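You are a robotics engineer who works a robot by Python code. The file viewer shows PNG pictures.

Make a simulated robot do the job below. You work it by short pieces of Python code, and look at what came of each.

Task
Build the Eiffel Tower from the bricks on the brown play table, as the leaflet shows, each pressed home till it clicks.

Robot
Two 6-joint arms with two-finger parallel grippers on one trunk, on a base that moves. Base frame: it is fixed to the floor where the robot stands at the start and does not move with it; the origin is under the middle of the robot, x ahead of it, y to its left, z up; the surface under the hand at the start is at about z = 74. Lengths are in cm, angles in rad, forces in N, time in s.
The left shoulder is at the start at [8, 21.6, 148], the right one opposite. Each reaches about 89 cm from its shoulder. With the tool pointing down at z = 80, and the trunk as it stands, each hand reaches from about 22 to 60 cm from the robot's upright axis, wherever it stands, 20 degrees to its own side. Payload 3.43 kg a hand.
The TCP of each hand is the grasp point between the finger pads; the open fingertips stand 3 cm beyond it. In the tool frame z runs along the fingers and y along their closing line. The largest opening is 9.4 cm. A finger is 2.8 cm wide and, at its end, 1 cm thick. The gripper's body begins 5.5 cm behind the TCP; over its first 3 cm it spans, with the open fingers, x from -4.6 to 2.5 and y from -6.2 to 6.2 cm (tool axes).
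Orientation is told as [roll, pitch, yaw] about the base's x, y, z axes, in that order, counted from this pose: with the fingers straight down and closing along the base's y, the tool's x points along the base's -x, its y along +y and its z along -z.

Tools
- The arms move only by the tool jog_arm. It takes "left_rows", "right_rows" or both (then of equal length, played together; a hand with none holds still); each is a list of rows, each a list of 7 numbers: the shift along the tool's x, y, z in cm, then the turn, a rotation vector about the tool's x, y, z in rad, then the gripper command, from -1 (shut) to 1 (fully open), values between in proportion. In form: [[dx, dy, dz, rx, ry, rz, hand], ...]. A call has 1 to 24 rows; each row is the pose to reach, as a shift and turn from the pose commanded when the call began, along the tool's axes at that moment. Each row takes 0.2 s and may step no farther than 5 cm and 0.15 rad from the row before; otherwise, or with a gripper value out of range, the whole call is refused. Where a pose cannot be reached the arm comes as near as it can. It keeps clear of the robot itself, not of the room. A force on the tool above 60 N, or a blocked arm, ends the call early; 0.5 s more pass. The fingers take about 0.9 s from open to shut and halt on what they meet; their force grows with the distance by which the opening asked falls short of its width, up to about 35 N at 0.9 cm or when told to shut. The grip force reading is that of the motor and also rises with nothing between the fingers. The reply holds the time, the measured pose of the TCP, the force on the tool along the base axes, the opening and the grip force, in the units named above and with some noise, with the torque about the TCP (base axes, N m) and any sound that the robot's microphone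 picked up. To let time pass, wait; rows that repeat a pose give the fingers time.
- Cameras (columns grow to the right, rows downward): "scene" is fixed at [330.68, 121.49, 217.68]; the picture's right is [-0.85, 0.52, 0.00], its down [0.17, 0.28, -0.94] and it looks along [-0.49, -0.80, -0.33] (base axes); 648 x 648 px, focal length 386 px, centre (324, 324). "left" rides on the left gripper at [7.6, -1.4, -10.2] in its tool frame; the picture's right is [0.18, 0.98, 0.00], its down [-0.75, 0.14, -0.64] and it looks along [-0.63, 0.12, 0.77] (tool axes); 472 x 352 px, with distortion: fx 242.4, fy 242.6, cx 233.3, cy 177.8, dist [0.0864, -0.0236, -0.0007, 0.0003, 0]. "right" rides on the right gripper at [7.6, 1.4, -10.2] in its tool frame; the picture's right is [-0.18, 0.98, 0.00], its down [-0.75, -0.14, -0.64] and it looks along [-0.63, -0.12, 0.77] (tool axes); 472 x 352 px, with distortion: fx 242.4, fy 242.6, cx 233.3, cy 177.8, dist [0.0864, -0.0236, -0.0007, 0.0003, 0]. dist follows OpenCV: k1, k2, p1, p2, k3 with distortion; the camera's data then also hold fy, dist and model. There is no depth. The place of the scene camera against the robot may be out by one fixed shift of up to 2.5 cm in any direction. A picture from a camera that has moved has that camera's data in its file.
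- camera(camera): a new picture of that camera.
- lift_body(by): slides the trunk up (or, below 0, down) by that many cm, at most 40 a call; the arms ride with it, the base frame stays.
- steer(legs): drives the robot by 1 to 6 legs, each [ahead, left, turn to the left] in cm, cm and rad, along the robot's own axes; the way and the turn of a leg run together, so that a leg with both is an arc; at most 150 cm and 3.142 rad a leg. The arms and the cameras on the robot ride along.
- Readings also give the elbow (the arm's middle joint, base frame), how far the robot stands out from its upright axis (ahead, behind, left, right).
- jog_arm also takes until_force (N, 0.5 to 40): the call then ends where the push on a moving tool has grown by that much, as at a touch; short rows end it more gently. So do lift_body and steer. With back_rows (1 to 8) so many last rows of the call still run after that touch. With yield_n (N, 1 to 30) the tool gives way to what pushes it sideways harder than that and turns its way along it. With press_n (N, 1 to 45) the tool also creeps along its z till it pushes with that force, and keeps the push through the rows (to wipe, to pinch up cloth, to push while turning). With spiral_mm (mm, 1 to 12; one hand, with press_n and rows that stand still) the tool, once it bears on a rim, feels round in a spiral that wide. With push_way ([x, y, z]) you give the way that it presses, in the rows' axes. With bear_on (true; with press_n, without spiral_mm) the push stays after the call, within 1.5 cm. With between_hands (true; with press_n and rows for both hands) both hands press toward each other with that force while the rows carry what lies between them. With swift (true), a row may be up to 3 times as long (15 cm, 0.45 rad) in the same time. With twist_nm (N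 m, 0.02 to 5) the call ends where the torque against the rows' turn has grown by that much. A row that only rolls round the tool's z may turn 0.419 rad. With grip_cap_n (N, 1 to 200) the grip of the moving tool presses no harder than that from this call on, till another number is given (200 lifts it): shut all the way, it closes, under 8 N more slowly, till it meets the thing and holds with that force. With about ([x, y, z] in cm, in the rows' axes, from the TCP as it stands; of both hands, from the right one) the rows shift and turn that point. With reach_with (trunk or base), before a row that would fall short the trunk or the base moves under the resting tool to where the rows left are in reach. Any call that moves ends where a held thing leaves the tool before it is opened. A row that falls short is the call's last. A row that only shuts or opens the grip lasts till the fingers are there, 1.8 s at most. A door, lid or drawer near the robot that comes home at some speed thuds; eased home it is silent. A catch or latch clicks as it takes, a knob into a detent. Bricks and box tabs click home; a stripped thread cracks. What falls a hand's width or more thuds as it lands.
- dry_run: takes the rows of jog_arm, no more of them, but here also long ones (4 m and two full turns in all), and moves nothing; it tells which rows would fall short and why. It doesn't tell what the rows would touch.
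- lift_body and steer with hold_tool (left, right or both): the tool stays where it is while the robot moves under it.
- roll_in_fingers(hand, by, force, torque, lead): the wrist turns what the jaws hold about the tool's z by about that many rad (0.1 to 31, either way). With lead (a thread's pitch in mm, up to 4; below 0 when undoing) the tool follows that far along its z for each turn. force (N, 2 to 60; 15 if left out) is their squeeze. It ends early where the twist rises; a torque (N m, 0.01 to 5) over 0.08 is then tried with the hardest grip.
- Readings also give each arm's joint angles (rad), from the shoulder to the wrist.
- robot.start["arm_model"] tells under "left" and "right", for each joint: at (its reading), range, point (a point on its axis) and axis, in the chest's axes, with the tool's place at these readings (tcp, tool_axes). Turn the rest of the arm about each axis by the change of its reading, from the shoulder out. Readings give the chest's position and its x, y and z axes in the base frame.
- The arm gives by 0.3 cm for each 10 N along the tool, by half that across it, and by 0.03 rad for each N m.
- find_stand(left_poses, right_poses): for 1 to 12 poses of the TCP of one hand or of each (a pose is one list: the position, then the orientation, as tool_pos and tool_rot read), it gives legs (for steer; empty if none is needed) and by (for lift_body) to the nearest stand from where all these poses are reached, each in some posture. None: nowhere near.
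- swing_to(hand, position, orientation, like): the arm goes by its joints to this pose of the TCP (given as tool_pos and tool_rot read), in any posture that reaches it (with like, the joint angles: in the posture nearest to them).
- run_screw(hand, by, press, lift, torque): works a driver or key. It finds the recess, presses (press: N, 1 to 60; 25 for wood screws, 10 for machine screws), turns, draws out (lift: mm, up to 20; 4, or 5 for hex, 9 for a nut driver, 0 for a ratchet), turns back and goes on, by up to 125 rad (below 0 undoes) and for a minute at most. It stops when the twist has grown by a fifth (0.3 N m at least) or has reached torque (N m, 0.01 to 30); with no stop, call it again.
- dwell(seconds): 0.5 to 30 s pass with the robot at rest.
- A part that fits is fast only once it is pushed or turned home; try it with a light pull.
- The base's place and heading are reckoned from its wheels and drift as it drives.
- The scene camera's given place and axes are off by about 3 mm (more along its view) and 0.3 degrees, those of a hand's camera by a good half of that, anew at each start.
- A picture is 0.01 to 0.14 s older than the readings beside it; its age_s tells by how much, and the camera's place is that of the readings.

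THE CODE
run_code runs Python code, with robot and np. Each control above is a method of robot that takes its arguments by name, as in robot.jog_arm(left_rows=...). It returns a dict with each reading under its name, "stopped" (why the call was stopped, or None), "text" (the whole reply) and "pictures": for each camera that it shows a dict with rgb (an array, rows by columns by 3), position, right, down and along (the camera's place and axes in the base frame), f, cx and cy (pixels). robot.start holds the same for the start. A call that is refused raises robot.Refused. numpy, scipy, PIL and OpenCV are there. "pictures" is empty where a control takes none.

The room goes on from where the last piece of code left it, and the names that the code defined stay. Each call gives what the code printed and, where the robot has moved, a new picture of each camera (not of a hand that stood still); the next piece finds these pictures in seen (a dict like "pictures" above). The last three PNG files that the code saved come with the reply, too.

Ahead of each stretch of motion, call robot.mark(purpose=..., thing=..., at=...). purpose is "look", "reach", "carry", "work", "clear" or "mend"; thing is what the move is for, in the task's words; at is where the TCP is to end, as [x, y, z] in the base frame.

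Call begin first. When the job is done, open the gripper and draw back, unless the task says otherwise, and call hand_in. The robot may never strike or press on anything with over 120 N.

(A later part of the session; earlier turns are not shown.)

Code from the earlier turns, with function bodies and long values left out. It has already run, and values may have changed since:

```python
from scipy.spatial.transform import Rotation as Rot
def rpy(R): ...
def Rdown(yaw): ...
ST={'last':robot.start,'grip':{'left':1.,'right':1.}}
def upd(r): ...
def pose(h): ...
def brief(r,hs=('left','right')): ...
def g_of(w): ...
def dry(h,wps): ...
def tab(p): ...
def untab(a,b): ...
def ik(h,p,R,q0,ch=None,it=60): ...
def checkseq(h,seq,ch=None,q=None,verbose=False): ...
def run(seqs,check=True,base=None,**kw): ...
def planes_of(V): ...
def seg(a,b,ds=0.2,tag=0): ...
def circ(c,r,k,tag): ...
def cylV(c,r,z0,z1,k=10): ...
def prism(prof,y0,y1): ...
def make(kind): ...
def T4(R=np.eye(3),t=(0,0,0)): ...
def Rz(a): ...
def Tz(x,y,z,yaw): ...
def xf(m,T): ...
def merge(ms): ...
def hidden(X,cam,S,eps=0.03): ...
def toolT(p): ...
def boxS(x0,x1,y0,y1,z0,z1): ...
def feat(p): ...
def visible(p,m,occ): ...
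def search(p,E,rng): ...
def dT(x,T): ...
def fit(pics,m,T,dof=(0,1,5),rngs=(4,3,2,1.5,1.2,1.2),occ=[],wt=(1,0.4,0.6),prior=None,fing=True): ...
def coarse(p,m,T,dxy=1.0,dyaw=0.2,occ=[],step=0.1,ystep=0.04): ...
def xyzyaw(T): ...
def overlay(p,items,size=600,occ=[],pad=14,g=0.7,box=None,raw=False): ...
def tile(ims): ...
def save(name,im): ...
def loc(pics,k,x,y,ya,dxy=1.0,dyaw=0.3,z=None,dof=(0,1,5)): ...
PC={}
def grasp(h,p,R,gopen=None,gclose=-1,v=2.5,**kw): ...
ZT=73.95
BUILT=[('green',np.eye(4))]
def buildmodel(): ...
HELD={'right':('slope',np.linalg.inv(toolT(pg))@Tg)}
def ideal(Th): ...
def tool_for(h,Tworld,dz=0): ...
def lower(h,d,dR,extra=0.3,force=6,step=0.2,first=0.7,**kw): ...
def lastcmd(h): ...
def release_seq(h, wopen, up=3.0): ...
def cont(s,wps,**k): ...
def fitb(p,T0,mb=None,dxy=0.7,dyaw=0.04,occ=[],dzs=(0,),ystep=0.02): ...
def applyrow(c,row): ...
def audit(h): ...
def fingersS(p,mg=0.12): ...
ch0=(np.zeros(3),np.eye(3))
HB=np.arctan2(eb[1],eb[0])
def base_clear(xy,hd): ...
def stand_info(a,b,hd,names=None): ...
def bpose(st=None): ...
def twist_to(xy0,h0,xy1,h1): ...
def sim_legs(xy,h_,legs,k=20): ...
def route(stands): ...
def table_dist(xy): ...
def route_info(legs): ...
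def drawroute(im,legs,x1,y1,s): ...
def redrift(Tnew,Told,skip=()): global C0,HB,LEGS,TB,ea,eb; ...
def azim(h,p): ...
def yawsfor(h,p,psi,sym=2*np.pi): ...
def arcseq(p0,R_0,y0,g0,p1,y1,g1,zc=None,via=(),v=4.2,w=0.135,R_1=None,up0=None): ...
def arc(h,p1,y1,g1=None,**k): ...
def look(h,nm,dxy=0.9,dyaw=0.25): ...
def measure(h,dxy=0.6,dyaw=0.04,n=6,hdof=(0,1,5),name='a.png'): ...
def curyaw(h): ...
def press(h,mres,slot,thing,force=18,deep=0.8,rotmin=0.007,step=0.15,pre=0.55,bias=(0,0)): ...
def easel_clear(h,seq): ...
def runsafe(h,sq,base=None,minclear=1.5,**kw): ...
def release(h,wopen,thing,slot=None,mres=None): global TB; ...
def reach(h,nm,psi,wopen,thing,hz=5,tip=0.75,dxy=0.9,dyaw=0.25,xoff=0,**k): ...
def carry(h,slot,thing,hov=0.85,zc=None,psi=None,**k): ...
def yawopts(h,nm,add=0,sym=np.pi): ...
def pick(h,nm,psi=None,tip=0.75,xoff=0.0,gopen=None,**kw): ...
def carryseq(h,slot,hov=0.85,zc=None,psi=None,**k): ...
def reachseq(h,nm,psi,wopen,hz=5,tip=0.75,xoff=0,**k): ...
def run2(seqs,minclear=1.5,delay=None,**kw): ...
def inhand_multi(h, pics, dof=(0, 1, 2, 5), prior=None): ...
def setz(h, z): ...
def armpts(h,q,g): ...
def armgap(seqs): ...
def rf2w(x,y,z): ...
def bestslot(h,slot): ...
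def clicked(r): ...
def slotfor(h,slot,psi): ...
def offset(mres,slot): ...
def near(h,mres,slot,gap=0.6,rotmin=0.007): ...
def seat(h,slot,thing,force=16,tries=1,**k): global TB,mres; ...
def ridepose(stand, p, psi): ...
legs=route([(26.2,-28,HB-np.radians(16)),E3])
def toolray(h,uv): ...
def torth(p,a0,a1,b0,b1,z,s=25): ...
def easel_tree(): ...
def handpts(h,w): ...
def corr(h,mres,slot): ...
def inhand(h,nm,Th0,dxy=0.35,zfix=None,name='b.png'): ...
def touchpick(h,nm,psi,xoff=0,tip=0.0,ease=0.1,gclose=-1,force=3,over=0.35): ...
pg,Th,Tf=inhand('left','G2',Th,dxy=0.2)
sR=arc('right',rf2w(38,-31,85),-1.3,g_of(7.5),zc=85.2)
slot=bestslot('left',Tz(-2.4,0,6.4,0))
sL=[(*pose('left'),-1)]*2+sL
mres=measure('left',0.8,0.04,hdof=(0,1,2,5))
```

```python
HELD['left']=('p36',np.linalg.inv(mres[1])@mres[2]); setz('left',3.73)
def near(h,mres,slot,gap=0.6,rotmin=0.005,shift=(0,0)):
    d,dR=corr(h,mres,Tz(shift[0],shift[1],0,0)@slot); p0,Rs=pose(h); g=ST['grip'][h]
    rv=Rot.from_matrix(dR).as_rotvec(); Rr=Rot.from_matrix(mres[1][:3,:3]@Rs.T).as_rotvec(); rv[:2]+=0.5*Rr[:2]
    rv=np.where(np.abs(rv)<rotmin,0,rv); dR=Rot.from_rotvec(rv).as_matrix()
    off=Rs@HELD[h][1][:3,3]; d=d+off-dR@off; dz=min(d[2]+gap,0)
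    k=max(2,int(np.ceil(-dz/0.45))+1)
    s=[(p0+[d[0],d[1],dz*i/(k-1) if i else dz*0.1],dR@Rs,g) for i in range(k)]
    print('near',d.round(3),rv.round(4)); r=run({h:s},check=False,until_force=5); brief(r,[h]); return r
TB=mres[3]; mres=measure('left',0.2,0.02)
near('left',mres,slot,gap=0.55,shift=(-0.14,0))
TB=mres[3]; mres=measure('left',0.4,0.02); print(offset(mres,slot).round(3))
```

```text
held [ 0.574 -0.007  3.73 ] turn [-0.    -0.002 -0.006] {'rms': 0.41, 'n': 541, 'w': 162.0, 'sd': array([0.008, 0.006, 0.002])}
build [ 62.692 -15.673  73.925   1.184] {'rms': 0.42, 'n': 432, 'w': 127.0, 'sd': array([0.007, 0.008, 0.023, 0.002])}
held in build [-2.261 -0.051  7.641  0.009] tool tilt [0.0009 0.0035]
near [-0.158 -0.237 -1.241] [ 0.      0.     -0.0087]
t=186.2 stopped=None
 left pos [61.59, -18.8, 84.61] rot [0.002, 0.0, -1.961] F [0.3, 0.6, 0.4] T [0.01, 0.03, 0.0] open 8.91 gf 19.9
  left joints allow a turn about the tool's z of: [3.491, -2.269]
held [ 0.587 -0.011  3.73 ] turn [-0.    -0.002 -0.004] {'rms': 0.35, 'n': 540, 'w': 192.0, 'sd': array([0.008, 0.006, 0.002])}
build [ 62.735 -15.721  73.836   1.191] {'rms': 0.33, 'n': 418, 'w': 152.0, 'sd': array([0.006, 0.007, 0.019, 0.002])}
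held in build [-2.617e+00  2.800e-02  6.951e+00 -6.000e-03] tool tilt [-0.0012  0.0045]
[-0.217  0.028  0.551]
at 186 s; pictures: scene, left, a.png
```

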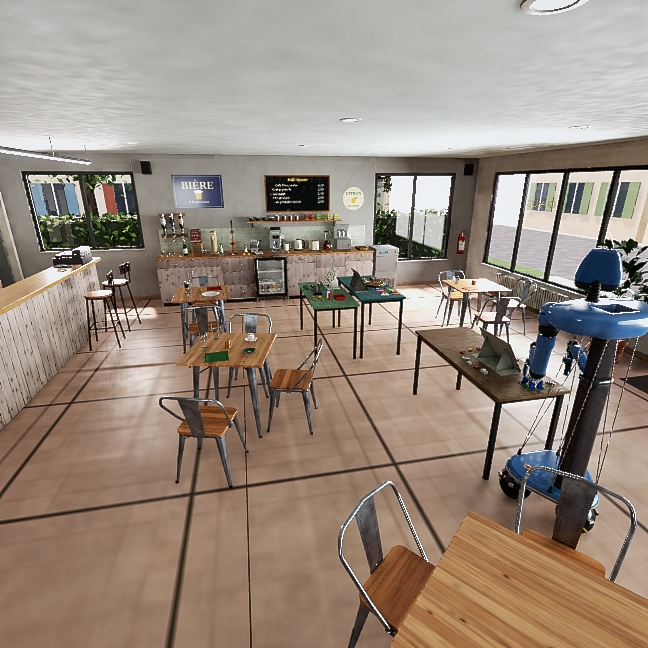

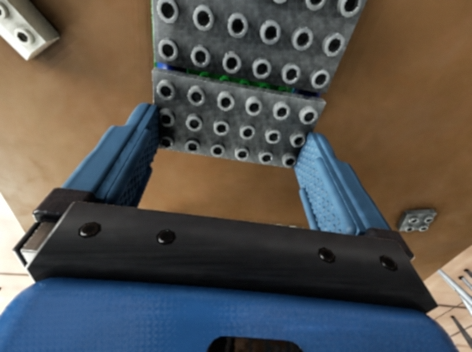

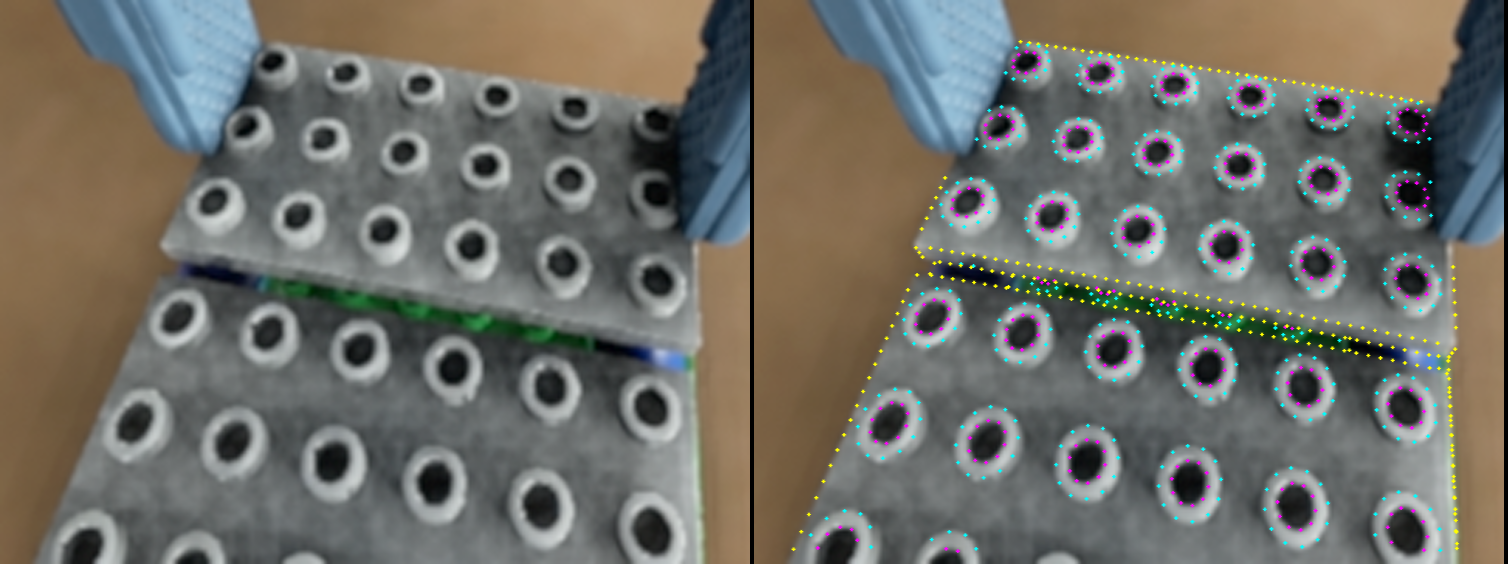

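```python
r=press('left',mres,slot,'grey 3x6 plate',force=26,deep=1.2,rotmin=0.005,pre=0.48)
TB=mres[3]; mres=measure('left',0.4,0.02,hdof=(0,1,2,5)); print(offset(mres,slot).round(3),clicked(r))
_=inhand_multi('left',[mres[0]],(0,1,2,3,4,5))
```

```text
shift [ 0.11   0.19  -0.551] turn [0.     0.     0.0063]
t=189.6 stopped=stopped in row 14 (left hand): the force on the tool changed by as much as was asked; the commanded pose now lies on the row's line, as far along as the tool got
 left pos [61.4, -18.51, 83.98] rot [0.001, -0.002, -1.963] F [-0.7, -1.2, 2.3] T [0.03, -0.05, -0.04] open 8.91 gf 19.7
  left joints allow a turn about the tool's z of: [3.491, -2.269]
  stopped in row 14 (left hand): the force on the tool changed by as much as was asked; the commanded pose now lies on the row's line, as far along as the tool got
seat [ 61.7  -18.61  84.06]
held [ 0.529 -0.004  3.784] turn [-0.    -0.002 -0.005] {'rms': 0.35, 'n': 541, 'w': 174.0, 'sd': array([0.009, 0.014, 0.028, 0.002])}
build [ 62.643 -15.679  74.002   1.181] {'rms': 0.34, 'n': 410, 'w': 153.0, 'sd': array([0.006, 0.007, 0.018, 0.002])}
held in build [-2.473e+00 -5.000e-03  6.358e+00  3.000e-03] tool tilt [ 0.0006 -0.0005]
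[-0.073 -0.005 -0.042] False
in hand [ 0.581 -0.014  3.71 ] turn [ 0.006  0.017 -0.001] {'rms': 0.32, 'n': 540, 'w': 188.0, 'sd': array([0.018, 0.01 , 0.03 , 0.009, 0.006, 0.004])}
at 190 s; pictures: scene, left, a.png
```

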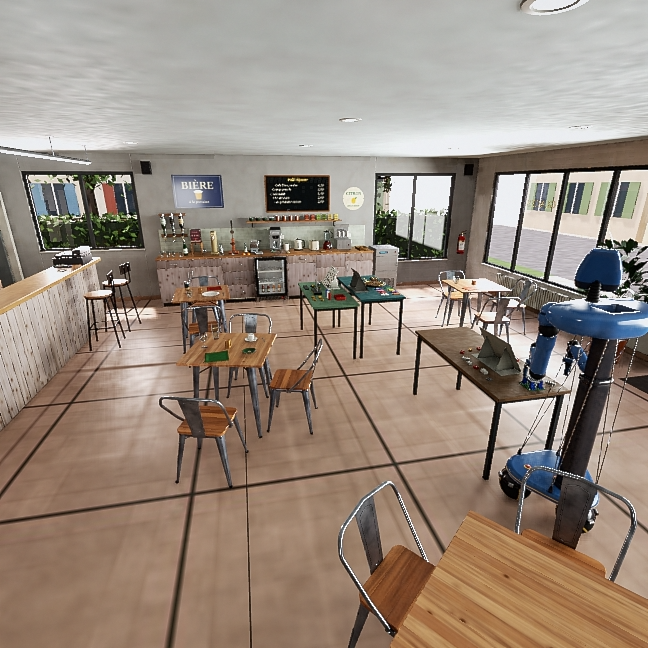

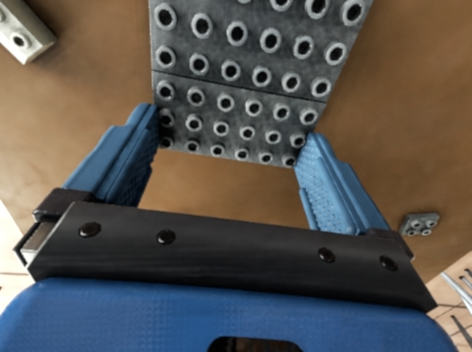

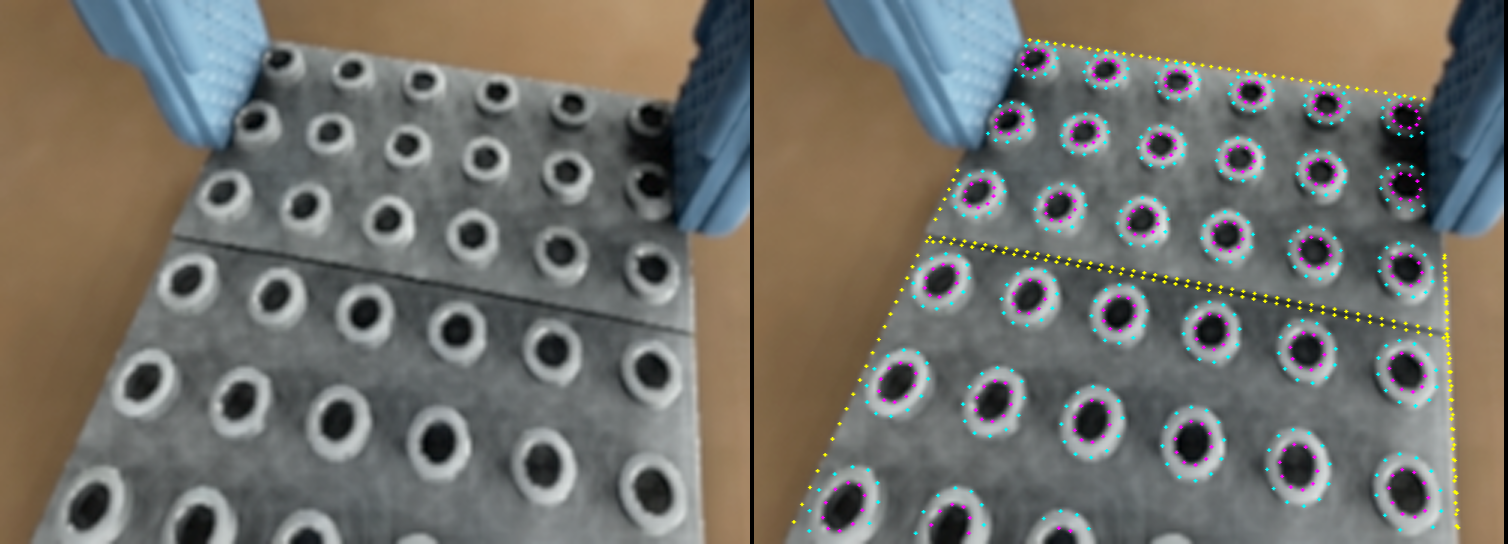

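```python
def pushon(h,force,deep,step=0.15,shift=(0,0,0)):
    p0,Rs=pose(h); g=ST['grip'][h]
    r=run({h:[(p0+shift-[0,0,z_],Rs,g) for z_ in np.arange(step,deep+1e-6,step)]},until_force=force,check=False); brief(r,[h]); return r
r=pushon('left',36,1.65,shift=np.zeros(3))
TB=mres[3]; mres=measure('left',0.4,0.02,hdof=(0,1,2,5)); print(offset(mres,slot).round(3),clicked(r))
_=inhand_multi('left',[mres[0]],(0,1,2,3,4,5))
```

```text
t=192.7 stopped=stopped in row 11 (left hand): the force on the tool changed by as much as was asked; the commanded pose now lies on the row's line, as far along as the tool got
 left pos [61.4, -18.72, 84.04] rot [0.001, -0.002, -1.963] F [-0.9, -1.7, 3.1] T [0.11, -0.09, 0.01] open 8.91 gf 20.4
  left joints allow a turn about the tool's z of: [3.491, -2.269]
  heard: click
  stopped in row 11 (left hand): the force on the tool changed by as much as was asked; the commanded pose now lies on the row's line, as far along as the tool got
held [ 0.53  -0.005  3.718] turn [-0.    -0.002 -0.003] {'rms': 0.35, 'n': 541, 'w': 177.0, 'sd': array([0.009, 0.013, 0.027, 0.002])}
build [ 62.408 -15.919  73.997   1.179] {'rms': 0.37, 'n': 413, 'w': 143.0, 'sd': array([0.006, 0.007, 0.018, 0.002])}
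held in build [-2.456e+00 -1.100e-02  6.334e+00  3.000e-03] tool tilt [-0.0004  0.0002]
[-0.056 -0.011 -0.066] True
in hand [ 0.546 -0.008  3.695] turn [ 0.003  0.004 -0.001] {'rms': 0.34, 'n': 540, 'w': 180.0, 'sd': array([0.018, 0.01 , 0.03 , 0.009, 0.006, 0.004])}
at 193 s; pictures: scene, a.png
```

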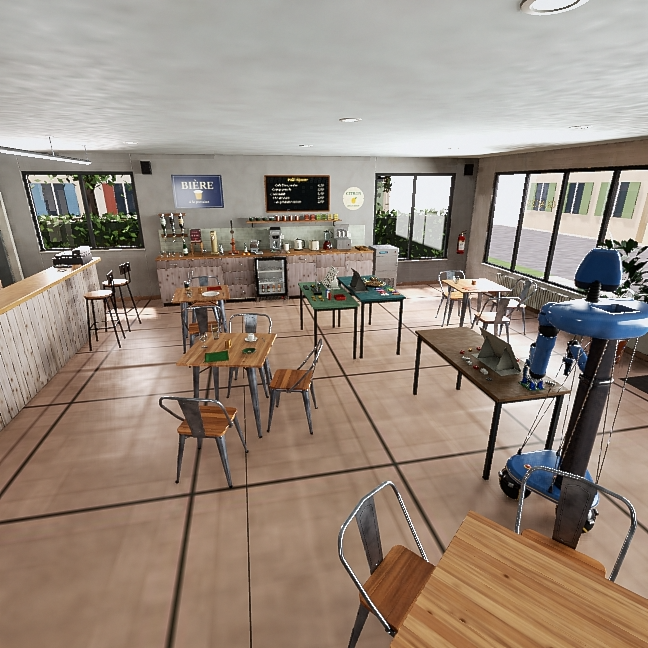

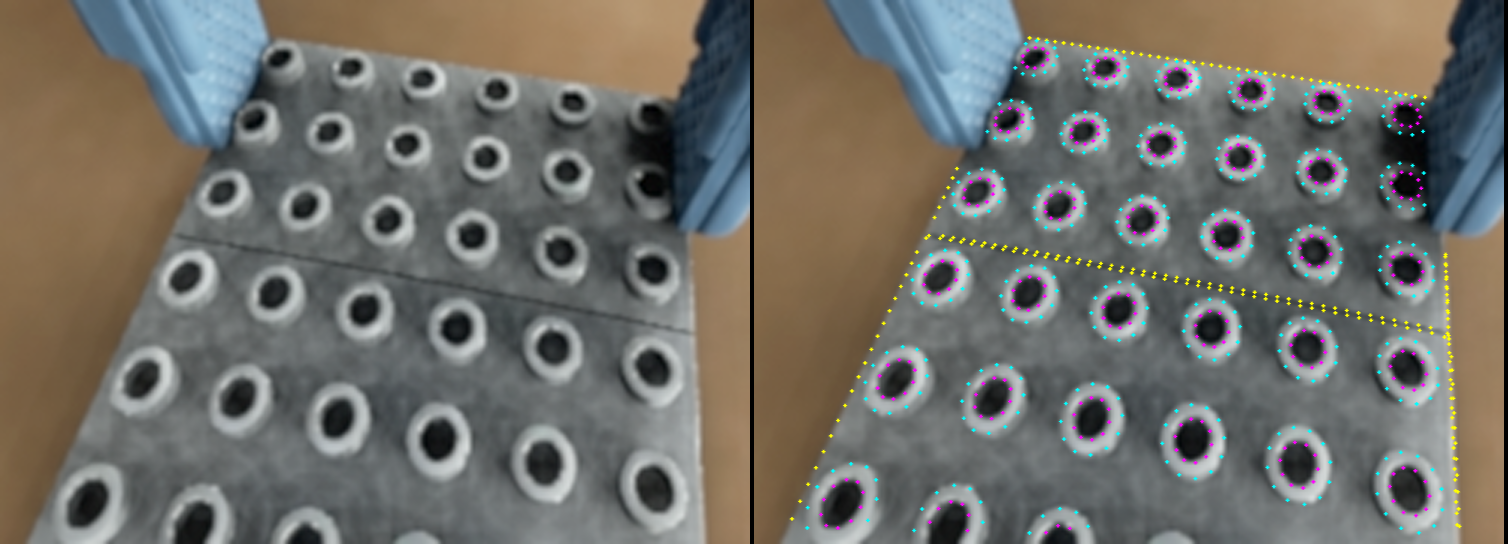

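```python
BUILT.append(('p36',slot)); TB=Tz(*xyzyaw(mres[3])[:2],ZT,xyzyaw(mres[3])[3])
pm,Rm=pose('left')
robot.mark(purpose='clear',thing='grey 3x6 plate',at=(pm+[0,0,1.5]).tolist())
r=run({'left':[(pm+[0,0,0.12],Rm,-1),(pm+[0,0,0.12],Rm,1)]}); brief(r,['left'])
print(yawopts('left','W2'))
sL=reachseq('left','W2',yawopts('left','W2')[0],5.4,hz=4.5,zc=85.8,via=[untab(42,21)])
robot.mark(purpose='reach',thing='white 2x4 brick',at=[*PC['W2'][1][:2,3],77.7])
r=run2({'left':sL},grip_cap_n=200)
pk=look('left','W2',1.0,0.1)
print(dry('left',[(np.r_[PC['W2'][1][:2,3],77.6],pose('left')[1],0)]))
```

```text
t=193.4 stopped=None
 left pos [61.39, -18.53, 84.11] rot [0.001, -0.001, -1.961] F [0.6, -1.1, 1.2] T [0.01, -0.02, 0.03] open 9.4 gf 0.0
  left joints allow a turn about the tool's z of: [3.491, -2.269]
[np.float64(-2.0426598424081166)]
left yaw -1.96 -2.04
left rows 11 ik 0.0 [1.26 1.31 0.75 2.86 0.07 2.42] easel (5.7, 5, 4)
t=196.1 stopped=None
 left pos [73.67, -49.34, 82.22] rot [0.004, -0.002, -2.042] F [0.4, -0.6, -0.7] T [0.01, 0.03, 0.01] open 5.4 gf 0.0
  left joints allow a turn about the tool's z of: [2.793, -2.967]
W2 [ 73.331 -49.053  73.95    1.074] {'rms': 0.39, 'n': 323, 'w': 121.0, 'sd': array([0.009, 0.01 , 0.004])} moved [-0.26  0.18  0.   -0.02]
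every row is in reach
at 196 s; pictures: scene, left, a.png
```

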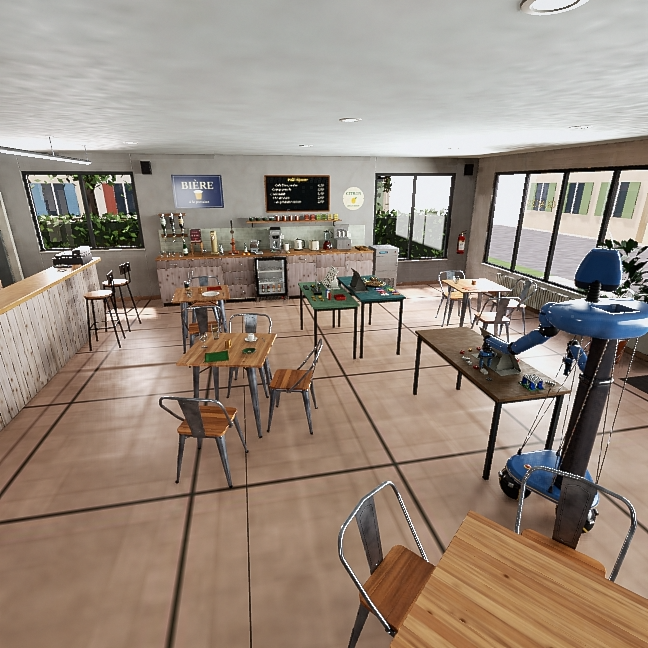

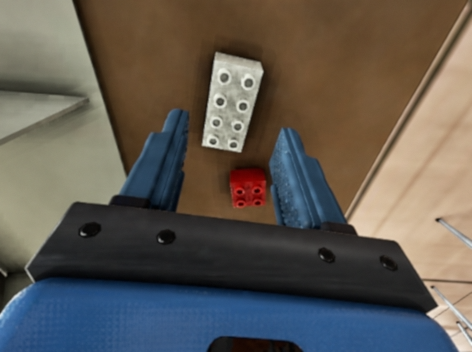

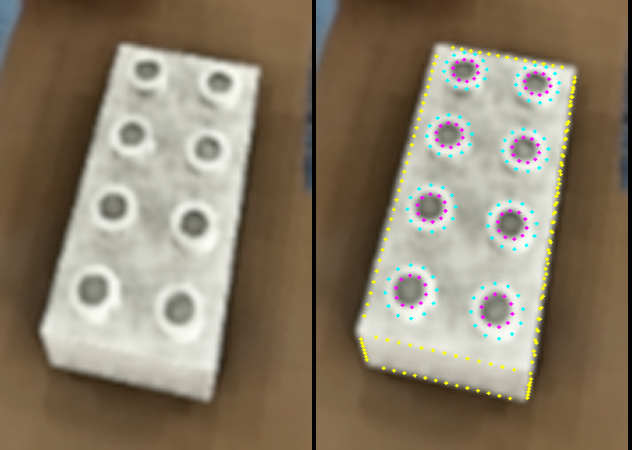

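```python
XC={'left':0.2,'right':0.0}
pg=pick('left','W2',tip=0.8,xoff=XC['left'])
slot=bestslot('left',Tz(0,-1.6,7.04,0))
robot.mark(purpose='carry',thing='white 2x4 brick',at=tool_for('left',TB@slot)[0].tolist())
r=upd(robot.lift_body(by=5.5)); brief(r,['left']); print(r['chest position'])
r=carry('left',slot,'white 2x4 brick',zc=87,via=[untab(42,22)])
mres=measure('left',0.7,0.04)
```

```text
t=198.0 stopped=None
 left pos [73.41, -48.75, 77.85] rot [-0.001, 0.003, -2.065] F [-0.3, -0.2, 0.5] T [-0.02, 0.03, -0.02] open 3.06 gf 34.7
  left_mean force: [-0.03, -0.12, 0.08]
  right_mean force: [0.08, -0.01, 0.06]
  left joints allow a turn about the tool's z of: [2.793, -2.967]
in hand [-0.447  0.038  3.945] turn [-0.004 -0.004 -0.012] {'rms': 0.48, 'n': 247, 'w': 60.0, 'sd': array([0.011, 0.012, 0.005])} 
 z free [-3.060e-01  2.000e-03  3.687e+00] {'rms': 0.28, 'n': 249, 'w': 101.0, 'sd': array([0.01 , 0.021, 0.036, 0.004])}
turn by 0.10 to -1.96
t=199.3 stopped=None
 left pos [73.41, -48.73, 83.26] rot [-0.001, 0.003, -2.065] F [0.5, 0.0, 0.1] T [0.02, 0.0, 0.03] open 3.06 gf 35.2
[78.87, 19.35, 138.98]
yaw -2.065 -1.962316335445851
rows 11 ik 0.0 [1.22 1.23 0.63 2.86 0.18 2.39] easel (5.1, 4, 4)
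t=201.9 stopped=None
 left pos [64.15, -16.04, 85.74] rot [-0.002, -0.008, -1.969] F [-0.3, -0.6, 0.5] T [-0.03, -0.01, -0.03] open 3.06 gf 34.7
  left joints allow a turn about the tool's z of: [3.491, -2.269]
held [-0.462  0.019  3.945] turn [-0.004 -0.004 -0.008] {'rms': 0.46, 'n': 248, 'w': 67.0, 'sd': array([0.012, 0.011, 0.005])}
build [ 62.515 -15.91   74.132   1.196] {'rms': 0.4, 'n': 906, 'w': 324.0, 'sd': array([0.006, 0.005, 0.018, 0.001])}
held in build [ 0.058 -1.425  7.76  -0.017] tool tilt [-0.0036 -0.0053]
at 202 s; pictures: scene, right, left, b.png, a.png
```

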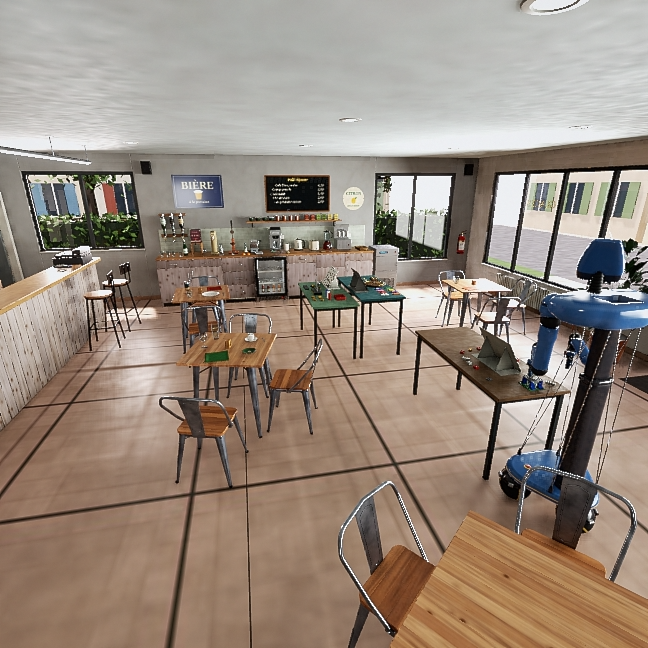

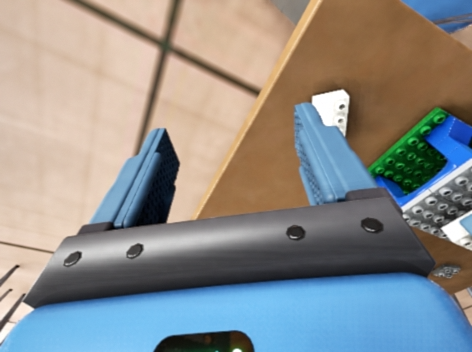

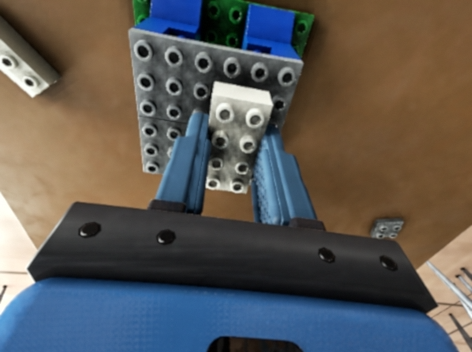

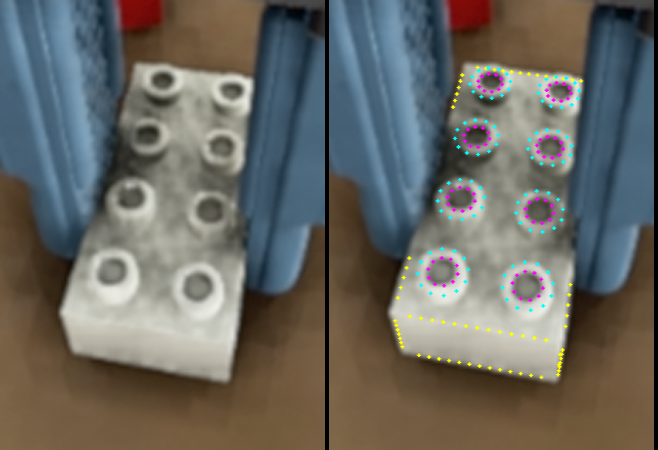

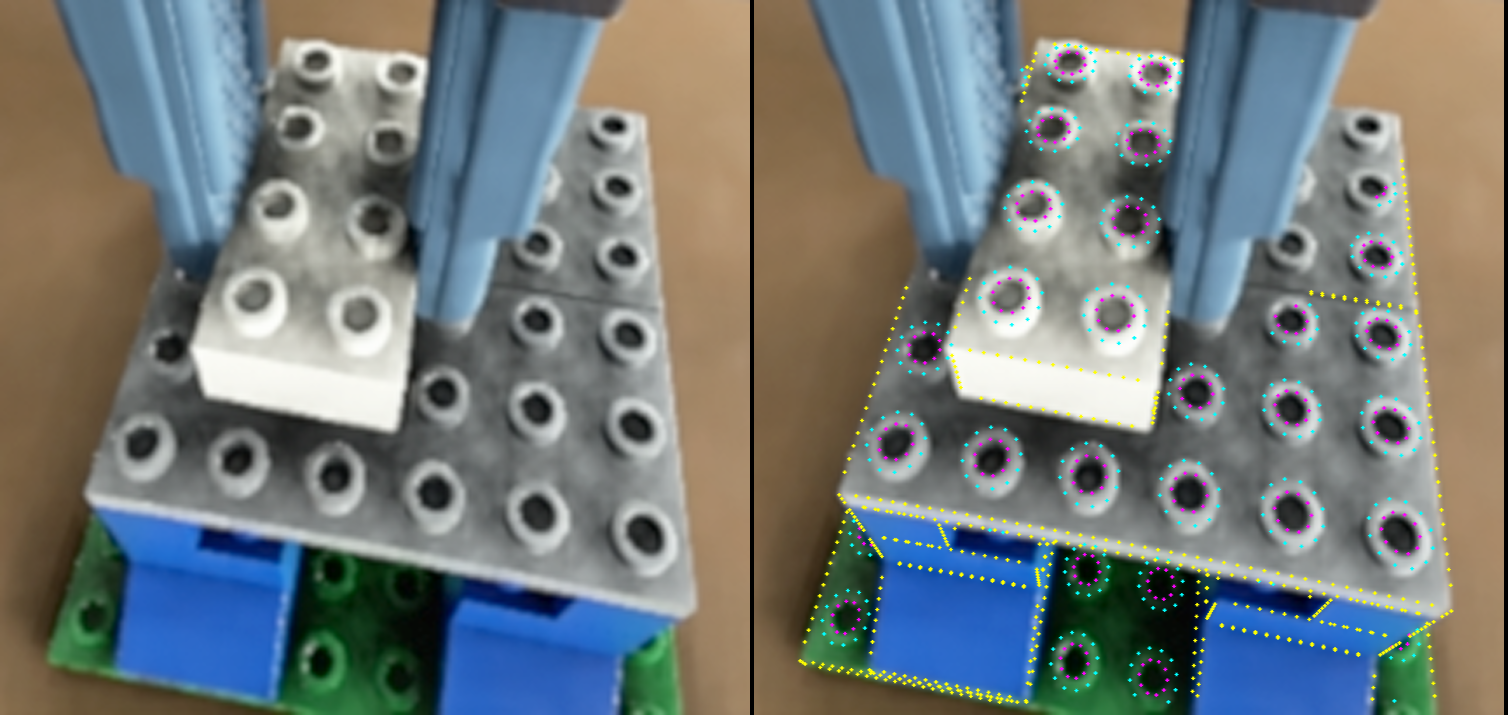

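```python
def fitb(p,T0,mb=None,dxy=0.7,dyaw=0.04,occ=[],dzs=(0,),ystep=0.02):
    mb=mb or buildmodel(); best=None
    a=xyzyaw(T0); T0=Tz(*a)
    for dz in dzs:
        Tc=coarse(p,mb,dT(np.array([0,0,dz,0,0,0]),T0),dxy,dyaw,occ=occ,ystep=ystep)
        Tc,i_=fit(p,mb,Tc,dof=(0,1,2,5),occ=occ,rngs=(2.5,2,1.5,1.5))
        Tc,i_=fit(p,mb,Tc,dof=(0,1,2,3,4,5),occ=occ,rngs=(1.5,1.2,1.2),prior=[9,9,9,.005,.005,9])
        if best is None or i_['w']>best[1]['w']: best=(Tc,i_)
    best[1]['sd']=best[1]['sd'][:3]; best[1]['tilt']=Rot.from_matrix(best[0][:3,:3]).as_euler('zyx')[[2,1]].round(4)
    return best
def corr(h,mres,slot):
    p,Tt,Tw,Tb,Tb4=mres
    tgt=Tb4@slot; d=tgt[:3,3]-Tw[:3,3]
    Ti=Tt@ideal(np.linalg.inv(Tt)@Tw); rv=Rot.from_matrix(tgt[:3,:3]@Ti[:3,:3].T).as_rotvec()
    w=dict(arch=0.4,p36=0.9,b24=0.6,ws=0.6,p44=0.9).get(HELD[h][0],0)
    rv[2]=w*Rot.from_matrix(tgt[:3,:3]@Tw[:3,:3].T).as_rotvec()[2]+(1-w)*rv[2]
    rv[:2]=-rpy(Tt[:3,:3])[:2]@Rz(rpy(Tt[:3,:3])[2])[:2,:2].T   # bring the tool upright
    return d,Rot.from_rotvec(rv).as_matrix()
T_,_=inhand_multi('left',[pg,mres[0]],(0,1,2,5)); HELD['left']=('b24',T_); setz('left',T_[2,3]+0.04)
TB=mres[3]; mres=measure('left',0.3,0.02)
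print(corr('left',mres,slot)[0],Rot.from_matrix(corr('left',mres,slot)[1]).as_rotvec())
```

```text
in hand [-3.120e-01 -1.000e-03  3.691e+00] turn [-0.004 -0.004 -0.003] {'rms': 0.31, 'n': 498, 'w': 194.0, 'sd': array([0.015, 0.008, 0.026, 0.003])}
held [-3.380e-01 -1.000e-03  3.731e+00] turn [-0.004 -0.004 -0.002] {'rms': 0.35, 'n': 249, 'w': 91.0, 'sd': array([0.01 , 0.01 , 0.004])}
build [ 62.508 -15.901  74.135   1.195] {'rms': 0.39, 'n': 905, 'w': 325.0, 'sd': array([0.01 , 0.01 , 0.021]), 'tilt': array([0.0012, 0.0015])}
held in build [ 0.185 -1.404  7.974 -0.023] tool tilt [-0.0036 -0.0053]
[ 0.11277945 -0.24238905 -0.93483758] [ 0.00348    -0.00537548  0.02321557]
at 202 s; pictures: a.png
```

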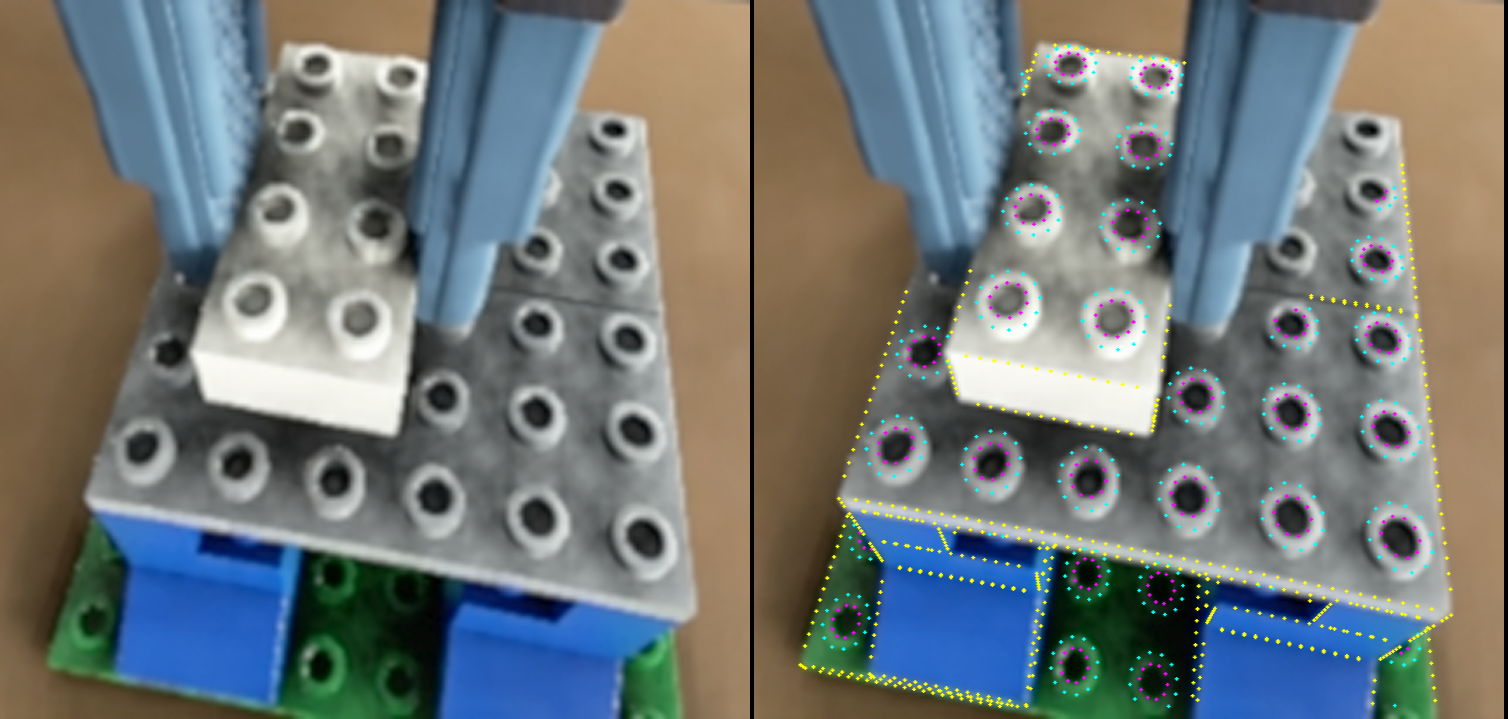

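```python
r=seat('left',slot,'white 2x4 brick',force=38,tries=1,rotmin=0.005,deep=1.7)
```

```text
near [ 0.086 -0.258 -0.932] [ 0.005  -0.0052  0.0232]
t=202.7 stopped=None
 left pos [64.13, -16.28, 85.41] rot [-0.001, 0.001, -1.947] F [-0.6, 0.8, 0.4] T [-0.02, 0.02, 0.0] open 3.06 gf 35.1
  left joints allow a turn about the tool's z of: [3.491, -2.269]
held [-3.390e-01  2.000e-03  3.731e+00] turn [-0.004 -0.004 -0.004] {'rms': 0.36, 'n': 249, 'w': 87.0, 'sd': array([0.011, 0.01 , 0.005])}
build [ 62.588 -15.978  74.045   1.196] {'rms': 0.39, 'n': 889, 'w': 323.0, 'sd': array([0.01, 0.01, 0.02]), 'tilt': array([0.0009, 0.0018])}
held in build [-3.000e-02 -1.528e+00  7.672e+00  2.000e-03] tool tilt [-0.0023  0.0041]
shift [ 0.077  0.002 -0.632] turn [0. 0. 0.]
t=206.8 stopped=stopped in row 17 (left hand): the force on the tool changed by as much as was asked; the commanded pose now lies on the row's line, as far along as the tool got
 left pos [64.1, -16.49, 84.79] rot [-0.001, 0.001, -1.947] F [0.4, -0.9, 2.4] T [0.06, 0.06, 0.0] open 3.06 gf 35.0
  left joints allow a turn about the tool's z of: [3.491, -2.269]
  heard: click
  stopped in row 17 (left hand): the force on the tool changed by as much as was asked; the commanded pose now lies on the row's line, as far along as the tool got
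seat [ 64.21 -16.28  84.78]
held [-0.344  0.008  3.731] turn [-0.004 -0.004 -0.004] {'rms': 0.36, 'n': 248, 'w': 86.0, 'sd': array([0.011, 0.01 , 0.005])}
build [ 62.44  -16.102  74.025   1.197] {'rms': 0.4, 'n': 912, 'w': 328.0, 'sd': array([0.01 , 0.01 , 0.019]), 'tilt': array([-0.0004,  0.0015])}
held in build [ 3.900e-02 -1.585e+00  7.071e+00  2.000e-03] tool tilt [-0.0027  0.0027]
OFFSET [0.039 0.015 0.031] CLICK
at 207 s; pictures: scene, left, a.png
```

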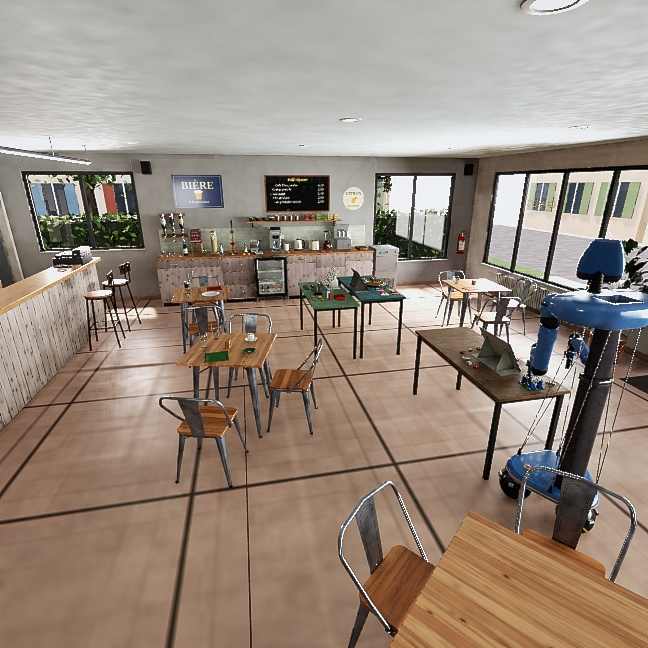

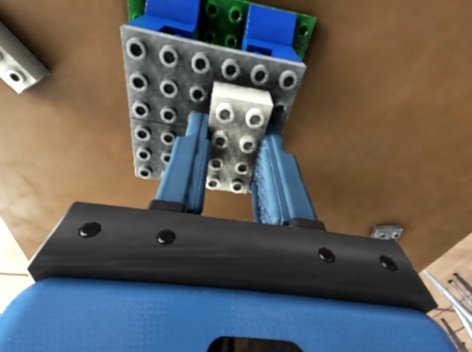

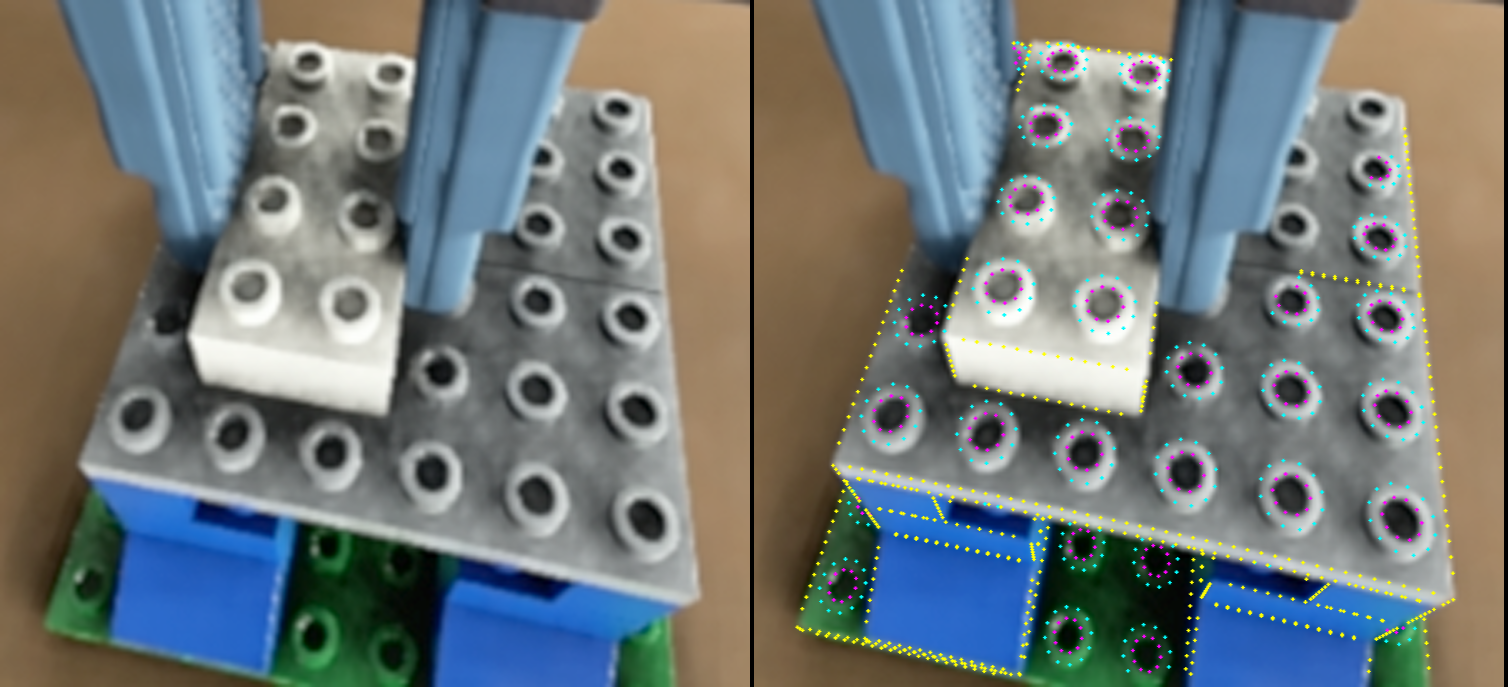

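```python
release('left',4.3,'white 2x4 brick',slot,mres)
HA=HB+np.pi/2
def shoulder(h,a,b,hd): return tab(untab(a,b)+Rz(hd)[:2,:2]@[8,21.6 if h=='left' else -21.6])
res=[]
for dh in range(-80,-20,5):
    for a in np.arange(24,42,1.):
        for b in np.arange(-28,-19,1.):
            hd=HB+np.radians(dh); c=base_clear(untab(a,b),hd)
            if c<4.5: continue
            s=shoulder('left',a,b,hd); d=np.array([47,63.6])-s
            res.append((round(np.linalg.norm(d),1),dh,a,b,round(c,1),s.round(1).tolist(),round(s[0]+d[0]*(31-s[1])/d[1]-32,1)))
for bb in(-20,-22,-24): print(sorted([x for x in res if x[3]<=bb])[:4])
for h in('left',):
    for r_ in(62,63,64,65,66):
        ok=[dz for dz in np.arange(10,60,1.) if (lambda q,er,mar: er<0.02 and mar[4]>0.02 and mar[2]>0.25)(*ik('left',[7.97+r_,21.58,-dz],Rdown(0),[0,.5,0,1.4,0,-1.8,0],ch0,30))]
        print(r_,min(ok),max(ok))
nm=['build','W1','WS1','P44','R3','Or','RR','R2','P22']
for st_ in((-29,31,25),(-31,28,25),(-28,30,35),(-27,70,0),(-26,72,25)): stand_info(st_[0],st_[1],HA+np.radians(st_[2]),nm)
nm=['build','WS2','R1','R2','P22']
for st_ in((86,10,0),(86,14,-10),(85,18,-20)): stand_info(st_[0],st_[1],HA-np.pi+np.radians(st_[2]),nm)
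```

```text
t=207.9 stopped=None
 left pos [64.1, -16.47, 84.96] rot [-0.001, 0.001, -1.947] F [-0.3, 0.7, 0.4] T [0.01, -0.02, 0.03] open 4.33 gf 0.0
  left joints allow a turn about the tool's z of: [3.491, -2.269]
[(np.float64(61.7), -65, np.float64(34.0), np.float64(-20.0), np.float64(4.8), [35.9, 3.0], np.float64(9.0)), (np.float64(61.7), -60, np.float64(33.0), np.float64(-20.0), np.float64(4.9), [36.9, 2.7], np.float64(9.6)), (np.float64(61.8), -70, np.float64(35.0), np.float64(-20.0), np.float64(4.6), [34.9, 3.0], np.float64(8.5)), (np.float64(61.8), -65, np.float64(33.0), np.float64(-20.0), np.float64(5.7), [34.9, 3.0], np.float64(8.5))]
[(np.float64(63.5), -70, np.float64(36.0), np.float64(-22.0), np.float64(5.1), [35.9, 1.0], np.float64(9.2)), (np.float64(63.5), -65, np.float64(35.0), np.float64(-22.0), np.float64(5.1), [36.9, 1.0], np.float64(9.7)), (np.float64(63.6), -65, np.float64(34.0), np.float64(-22.0), np.float64(5.9), [35.9, 1.0], np.float64(9.2)), (np.float64(63.6), -60, np.float64(34.0), np.float64(-22.0), np.float64(5.0), [37.9, 0.7], np.float64(10.3))]
[(np.float64(65.2), -70, np.float64(38.0), np.float64(-24.0), np.float64(4.8), [37.9, -1.0], np.float64(10.4)), (np.float64(65.2), -65, np.float64(37.0), np.float64(-24.0), np.float64(4.6), [38.9, -1.0], np.float64(10.9)), (np.float64(65.3), -65, np.float64(36.0), np.float64(-24.0), np.float64(5.4), [37.9, -1.0], np.float64(10.4)), (np.float64(65.4), -70, np.float64(37.0), np.float64(-24.0), np.float64(5.6), [36.9, -1.0], np.float64(9.9))]
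62 30.0 49.0
63 28.0 47.0
64 26.0 44.0
65 23.0 41.0
66 20.0 38.0
stand -29 31 115 clear 12.8
   {'build': ([57.0, -4.0], 55, 52), 'WS1': ([42.0, 3.0], 39, 42), 'P22': ([72.0, -30.0], 82, 65), 'RR': ([22.0, -34.0], 57, 19), 'W1': ([15.0, -48.0], 70, 27), 'P44': ([17.0, -64.0], 86, 43), 'R3': ([27.0, -67.0], 91, 49), 'Or': ([33.0, -73.0], 98, 57), 'R2': ([47.0, -72.0], 101, 63)}
stand -31 28 115 clear 13.3
   {'build': ([57.0, -8.0], 57, 51), 'WS1': ([43.0, -0.0], 41, 41), 'P22': ([73.0, -33.0], 85, 66), 'RR': ([23.0, -37.0], 61, 22), 'W1': ([16.0, -51.0], 73, 31), 'P44': ([18.0, -67.0], 89, 47), 'R3': ([27.0, -71.0], 94, 53), 'Or': ([33.0, -77.0], 102, 61), 'R2': ([47.0, -75.0], 104, 66)}
stand -28 30 125 clear 12.5
   {'build': ([54.0, -14.0], 58, 46), 'WS1': ([41.0, -4.0], 42, 37), 'P22': ([64.0, -42.0], 85, 60), 'RR': ([15.0, -37.0], 59, 17), 'W1': ([5.0, -50.0], 72, 28), 'P44': ([5.0, -66.0], 87, 44), 'R3': ([13.0, -71.0], 93, 50), 'Or': ([18.0, -78.0], 100, 57), 'R2': ([32.0, -79.0], 103, 62)}
stand -27 70 90 clear 33.8
   {'build': ([51.0, 59.0], 57, 92), 'WS1': ([35.0, 60.0], 47, 86), 'P22': ([76.0, 43.0], 71, 93), 'RR': ([33.0, 18.0], 25, 47), 'W1': ([32.0, 2.0], 31, 34), 'P44': ([41.0, -11.0], 46, 34), 'R3': ([51.0, -10.0], 53, 44), 'Or': ([59.0, -13.0], 62, 51), 'R2': ([70.0, -6.0], 68, 64)}
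stand -26 72 115 clear 36.4
   {'build': ([71.0, 34.0], 65, 85), 'WS1': ([57.0, 42.0], 53, 80), 'P22': ([87.0, 9.0], 80, 84), 'RR': ([37.0, 5.0], 34, 39), 'W1': ([30.0, -9.0], 38, 25), 'P44': ([32.0, -25.0], 52, 24), 'R3': ([41.0, -29.0], 60, 34), 'Or': ([47.0, -35.0], 69, 42), 'R2': ([61.0, -33.0], 76, 54)}
stand 86 10 -90 clear 3.5
   {'build': ([62.0, 1.0], 58, 58), 'R1': ([38.0, 37.0], 33, 66), 'P22': ([37.0, 18.0], 29, 49), 'WS2': ([39.0, 54.0], 44, 81), 'R2': ([43.0, 66.0], 56, 94)}
stand 86 14 -100 clear 4.4
   {'build': ([61.0, 8.0], 55, 61), 'R1': ([31.0, 39.0], 29, 65), 'P22': ([34.0, 20.0], 26, 49), 'WS2': ([29.0, 56.0], 40, 80), 'R2': ([31.0, 69.0], 52, 93)}
stand 85 18 -110 clear 4.8
   {'build': ([60.0, 14.0], 52, 63), 'R1': ([25.0, 40.0], 25, 63), 'P22': ([31.0, 21.0], 23, 49), 'WS2': ([20.0, 56.0], 36, 78), 'R2': ([19.0, 69.0], 49, 91)}
at 208 s; pictures: scene, left
```

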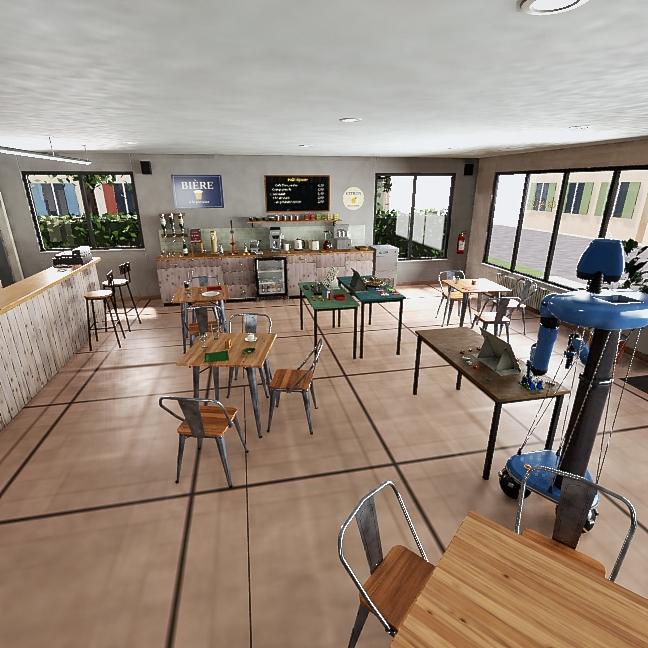

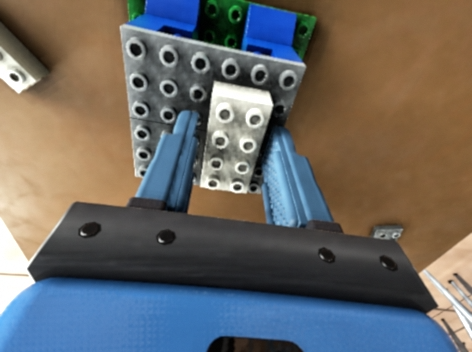

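```python
N1=(-29,31,HA+np.radians(25))
print(tab(PC['W1'][1][:3,3]),xyzyaw(PC['W1'][1]),xyzyaw(PC['WS1'][1]))
pR,yR=ridepose(N1,np.r_[PC['W1'][1][:2,3],86],xyzyaw(PC['W1'][1])[3]-np.pi/2)
pL,yL=ridepose(N1,np.r_[PC['WS1'][1][:2,3],90],xyzyaw(PC['WS1'][1])[3]+np.pi)
print(tab(pR),yR,tab(pL),yL)
sR=arc('right',pR,yR,g_of(8.4),zc=90); sL=arc('left',pL,yL,g_of(8.4),zc=90)
robot.mark(purpose='reach',thing='white 2x4 brick',at=[*PC['W1'][1][:2,3],77.7])
r=run2({'left':sL,'right':sR})
legs=route([(-27,-28,HB+np.radians(62)),N1]); route_info(legs)
legs=route([(-14,-37,HB+np.radians(45)),(-37,-6,HB+np.radians(92)),N1]); route_info(legs)
```

```text
[ 5.0588063  67.71288419] [ 24.98836168 -62.45872134  73.85         1.02973104] [47.7268718  -9.96196895 73.95       -2.84746598]
[-20.30587817 -12.52879393] -2.558955626563953 [29.75155935 15.169614  ] -1.7237636658740716
left rows 4 ik 0.0 [1.23 1.23 0.76 2.86 0.1  2.29] easel (10.4, 3, 0)
right rows 11 ik 0.0 [0.57 0.89 0.38 2.86 0.06 2.09] easel (31.4, 0, 103)
hands apart 31.2
Traceback (most recent call last):
  File "code80", line 9, in <module>
    r=run2({'left':sL,'right':sR})
  File "code43", line 19, in run2
    r=run(seqs,**kw); brief(r,list(seqs)); return r
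  File "code12", line 12, in run
    if 'every row is in reach' not in t: raise RuntimeError(t)
                                         ^^^^^^^^^^^^^^^^^^^^^
RuntimeError: right hand would fall short: row 6, 7, 8, 9, 10, 11 (row 6: the arm would meet the robot's body; short by 2.2 cm and 0.105 rad; another posture of the arm reaches the last pose; with reach_with the robot looks for a place from which the rows are in reach)
at 208 s; pictures: scene
```

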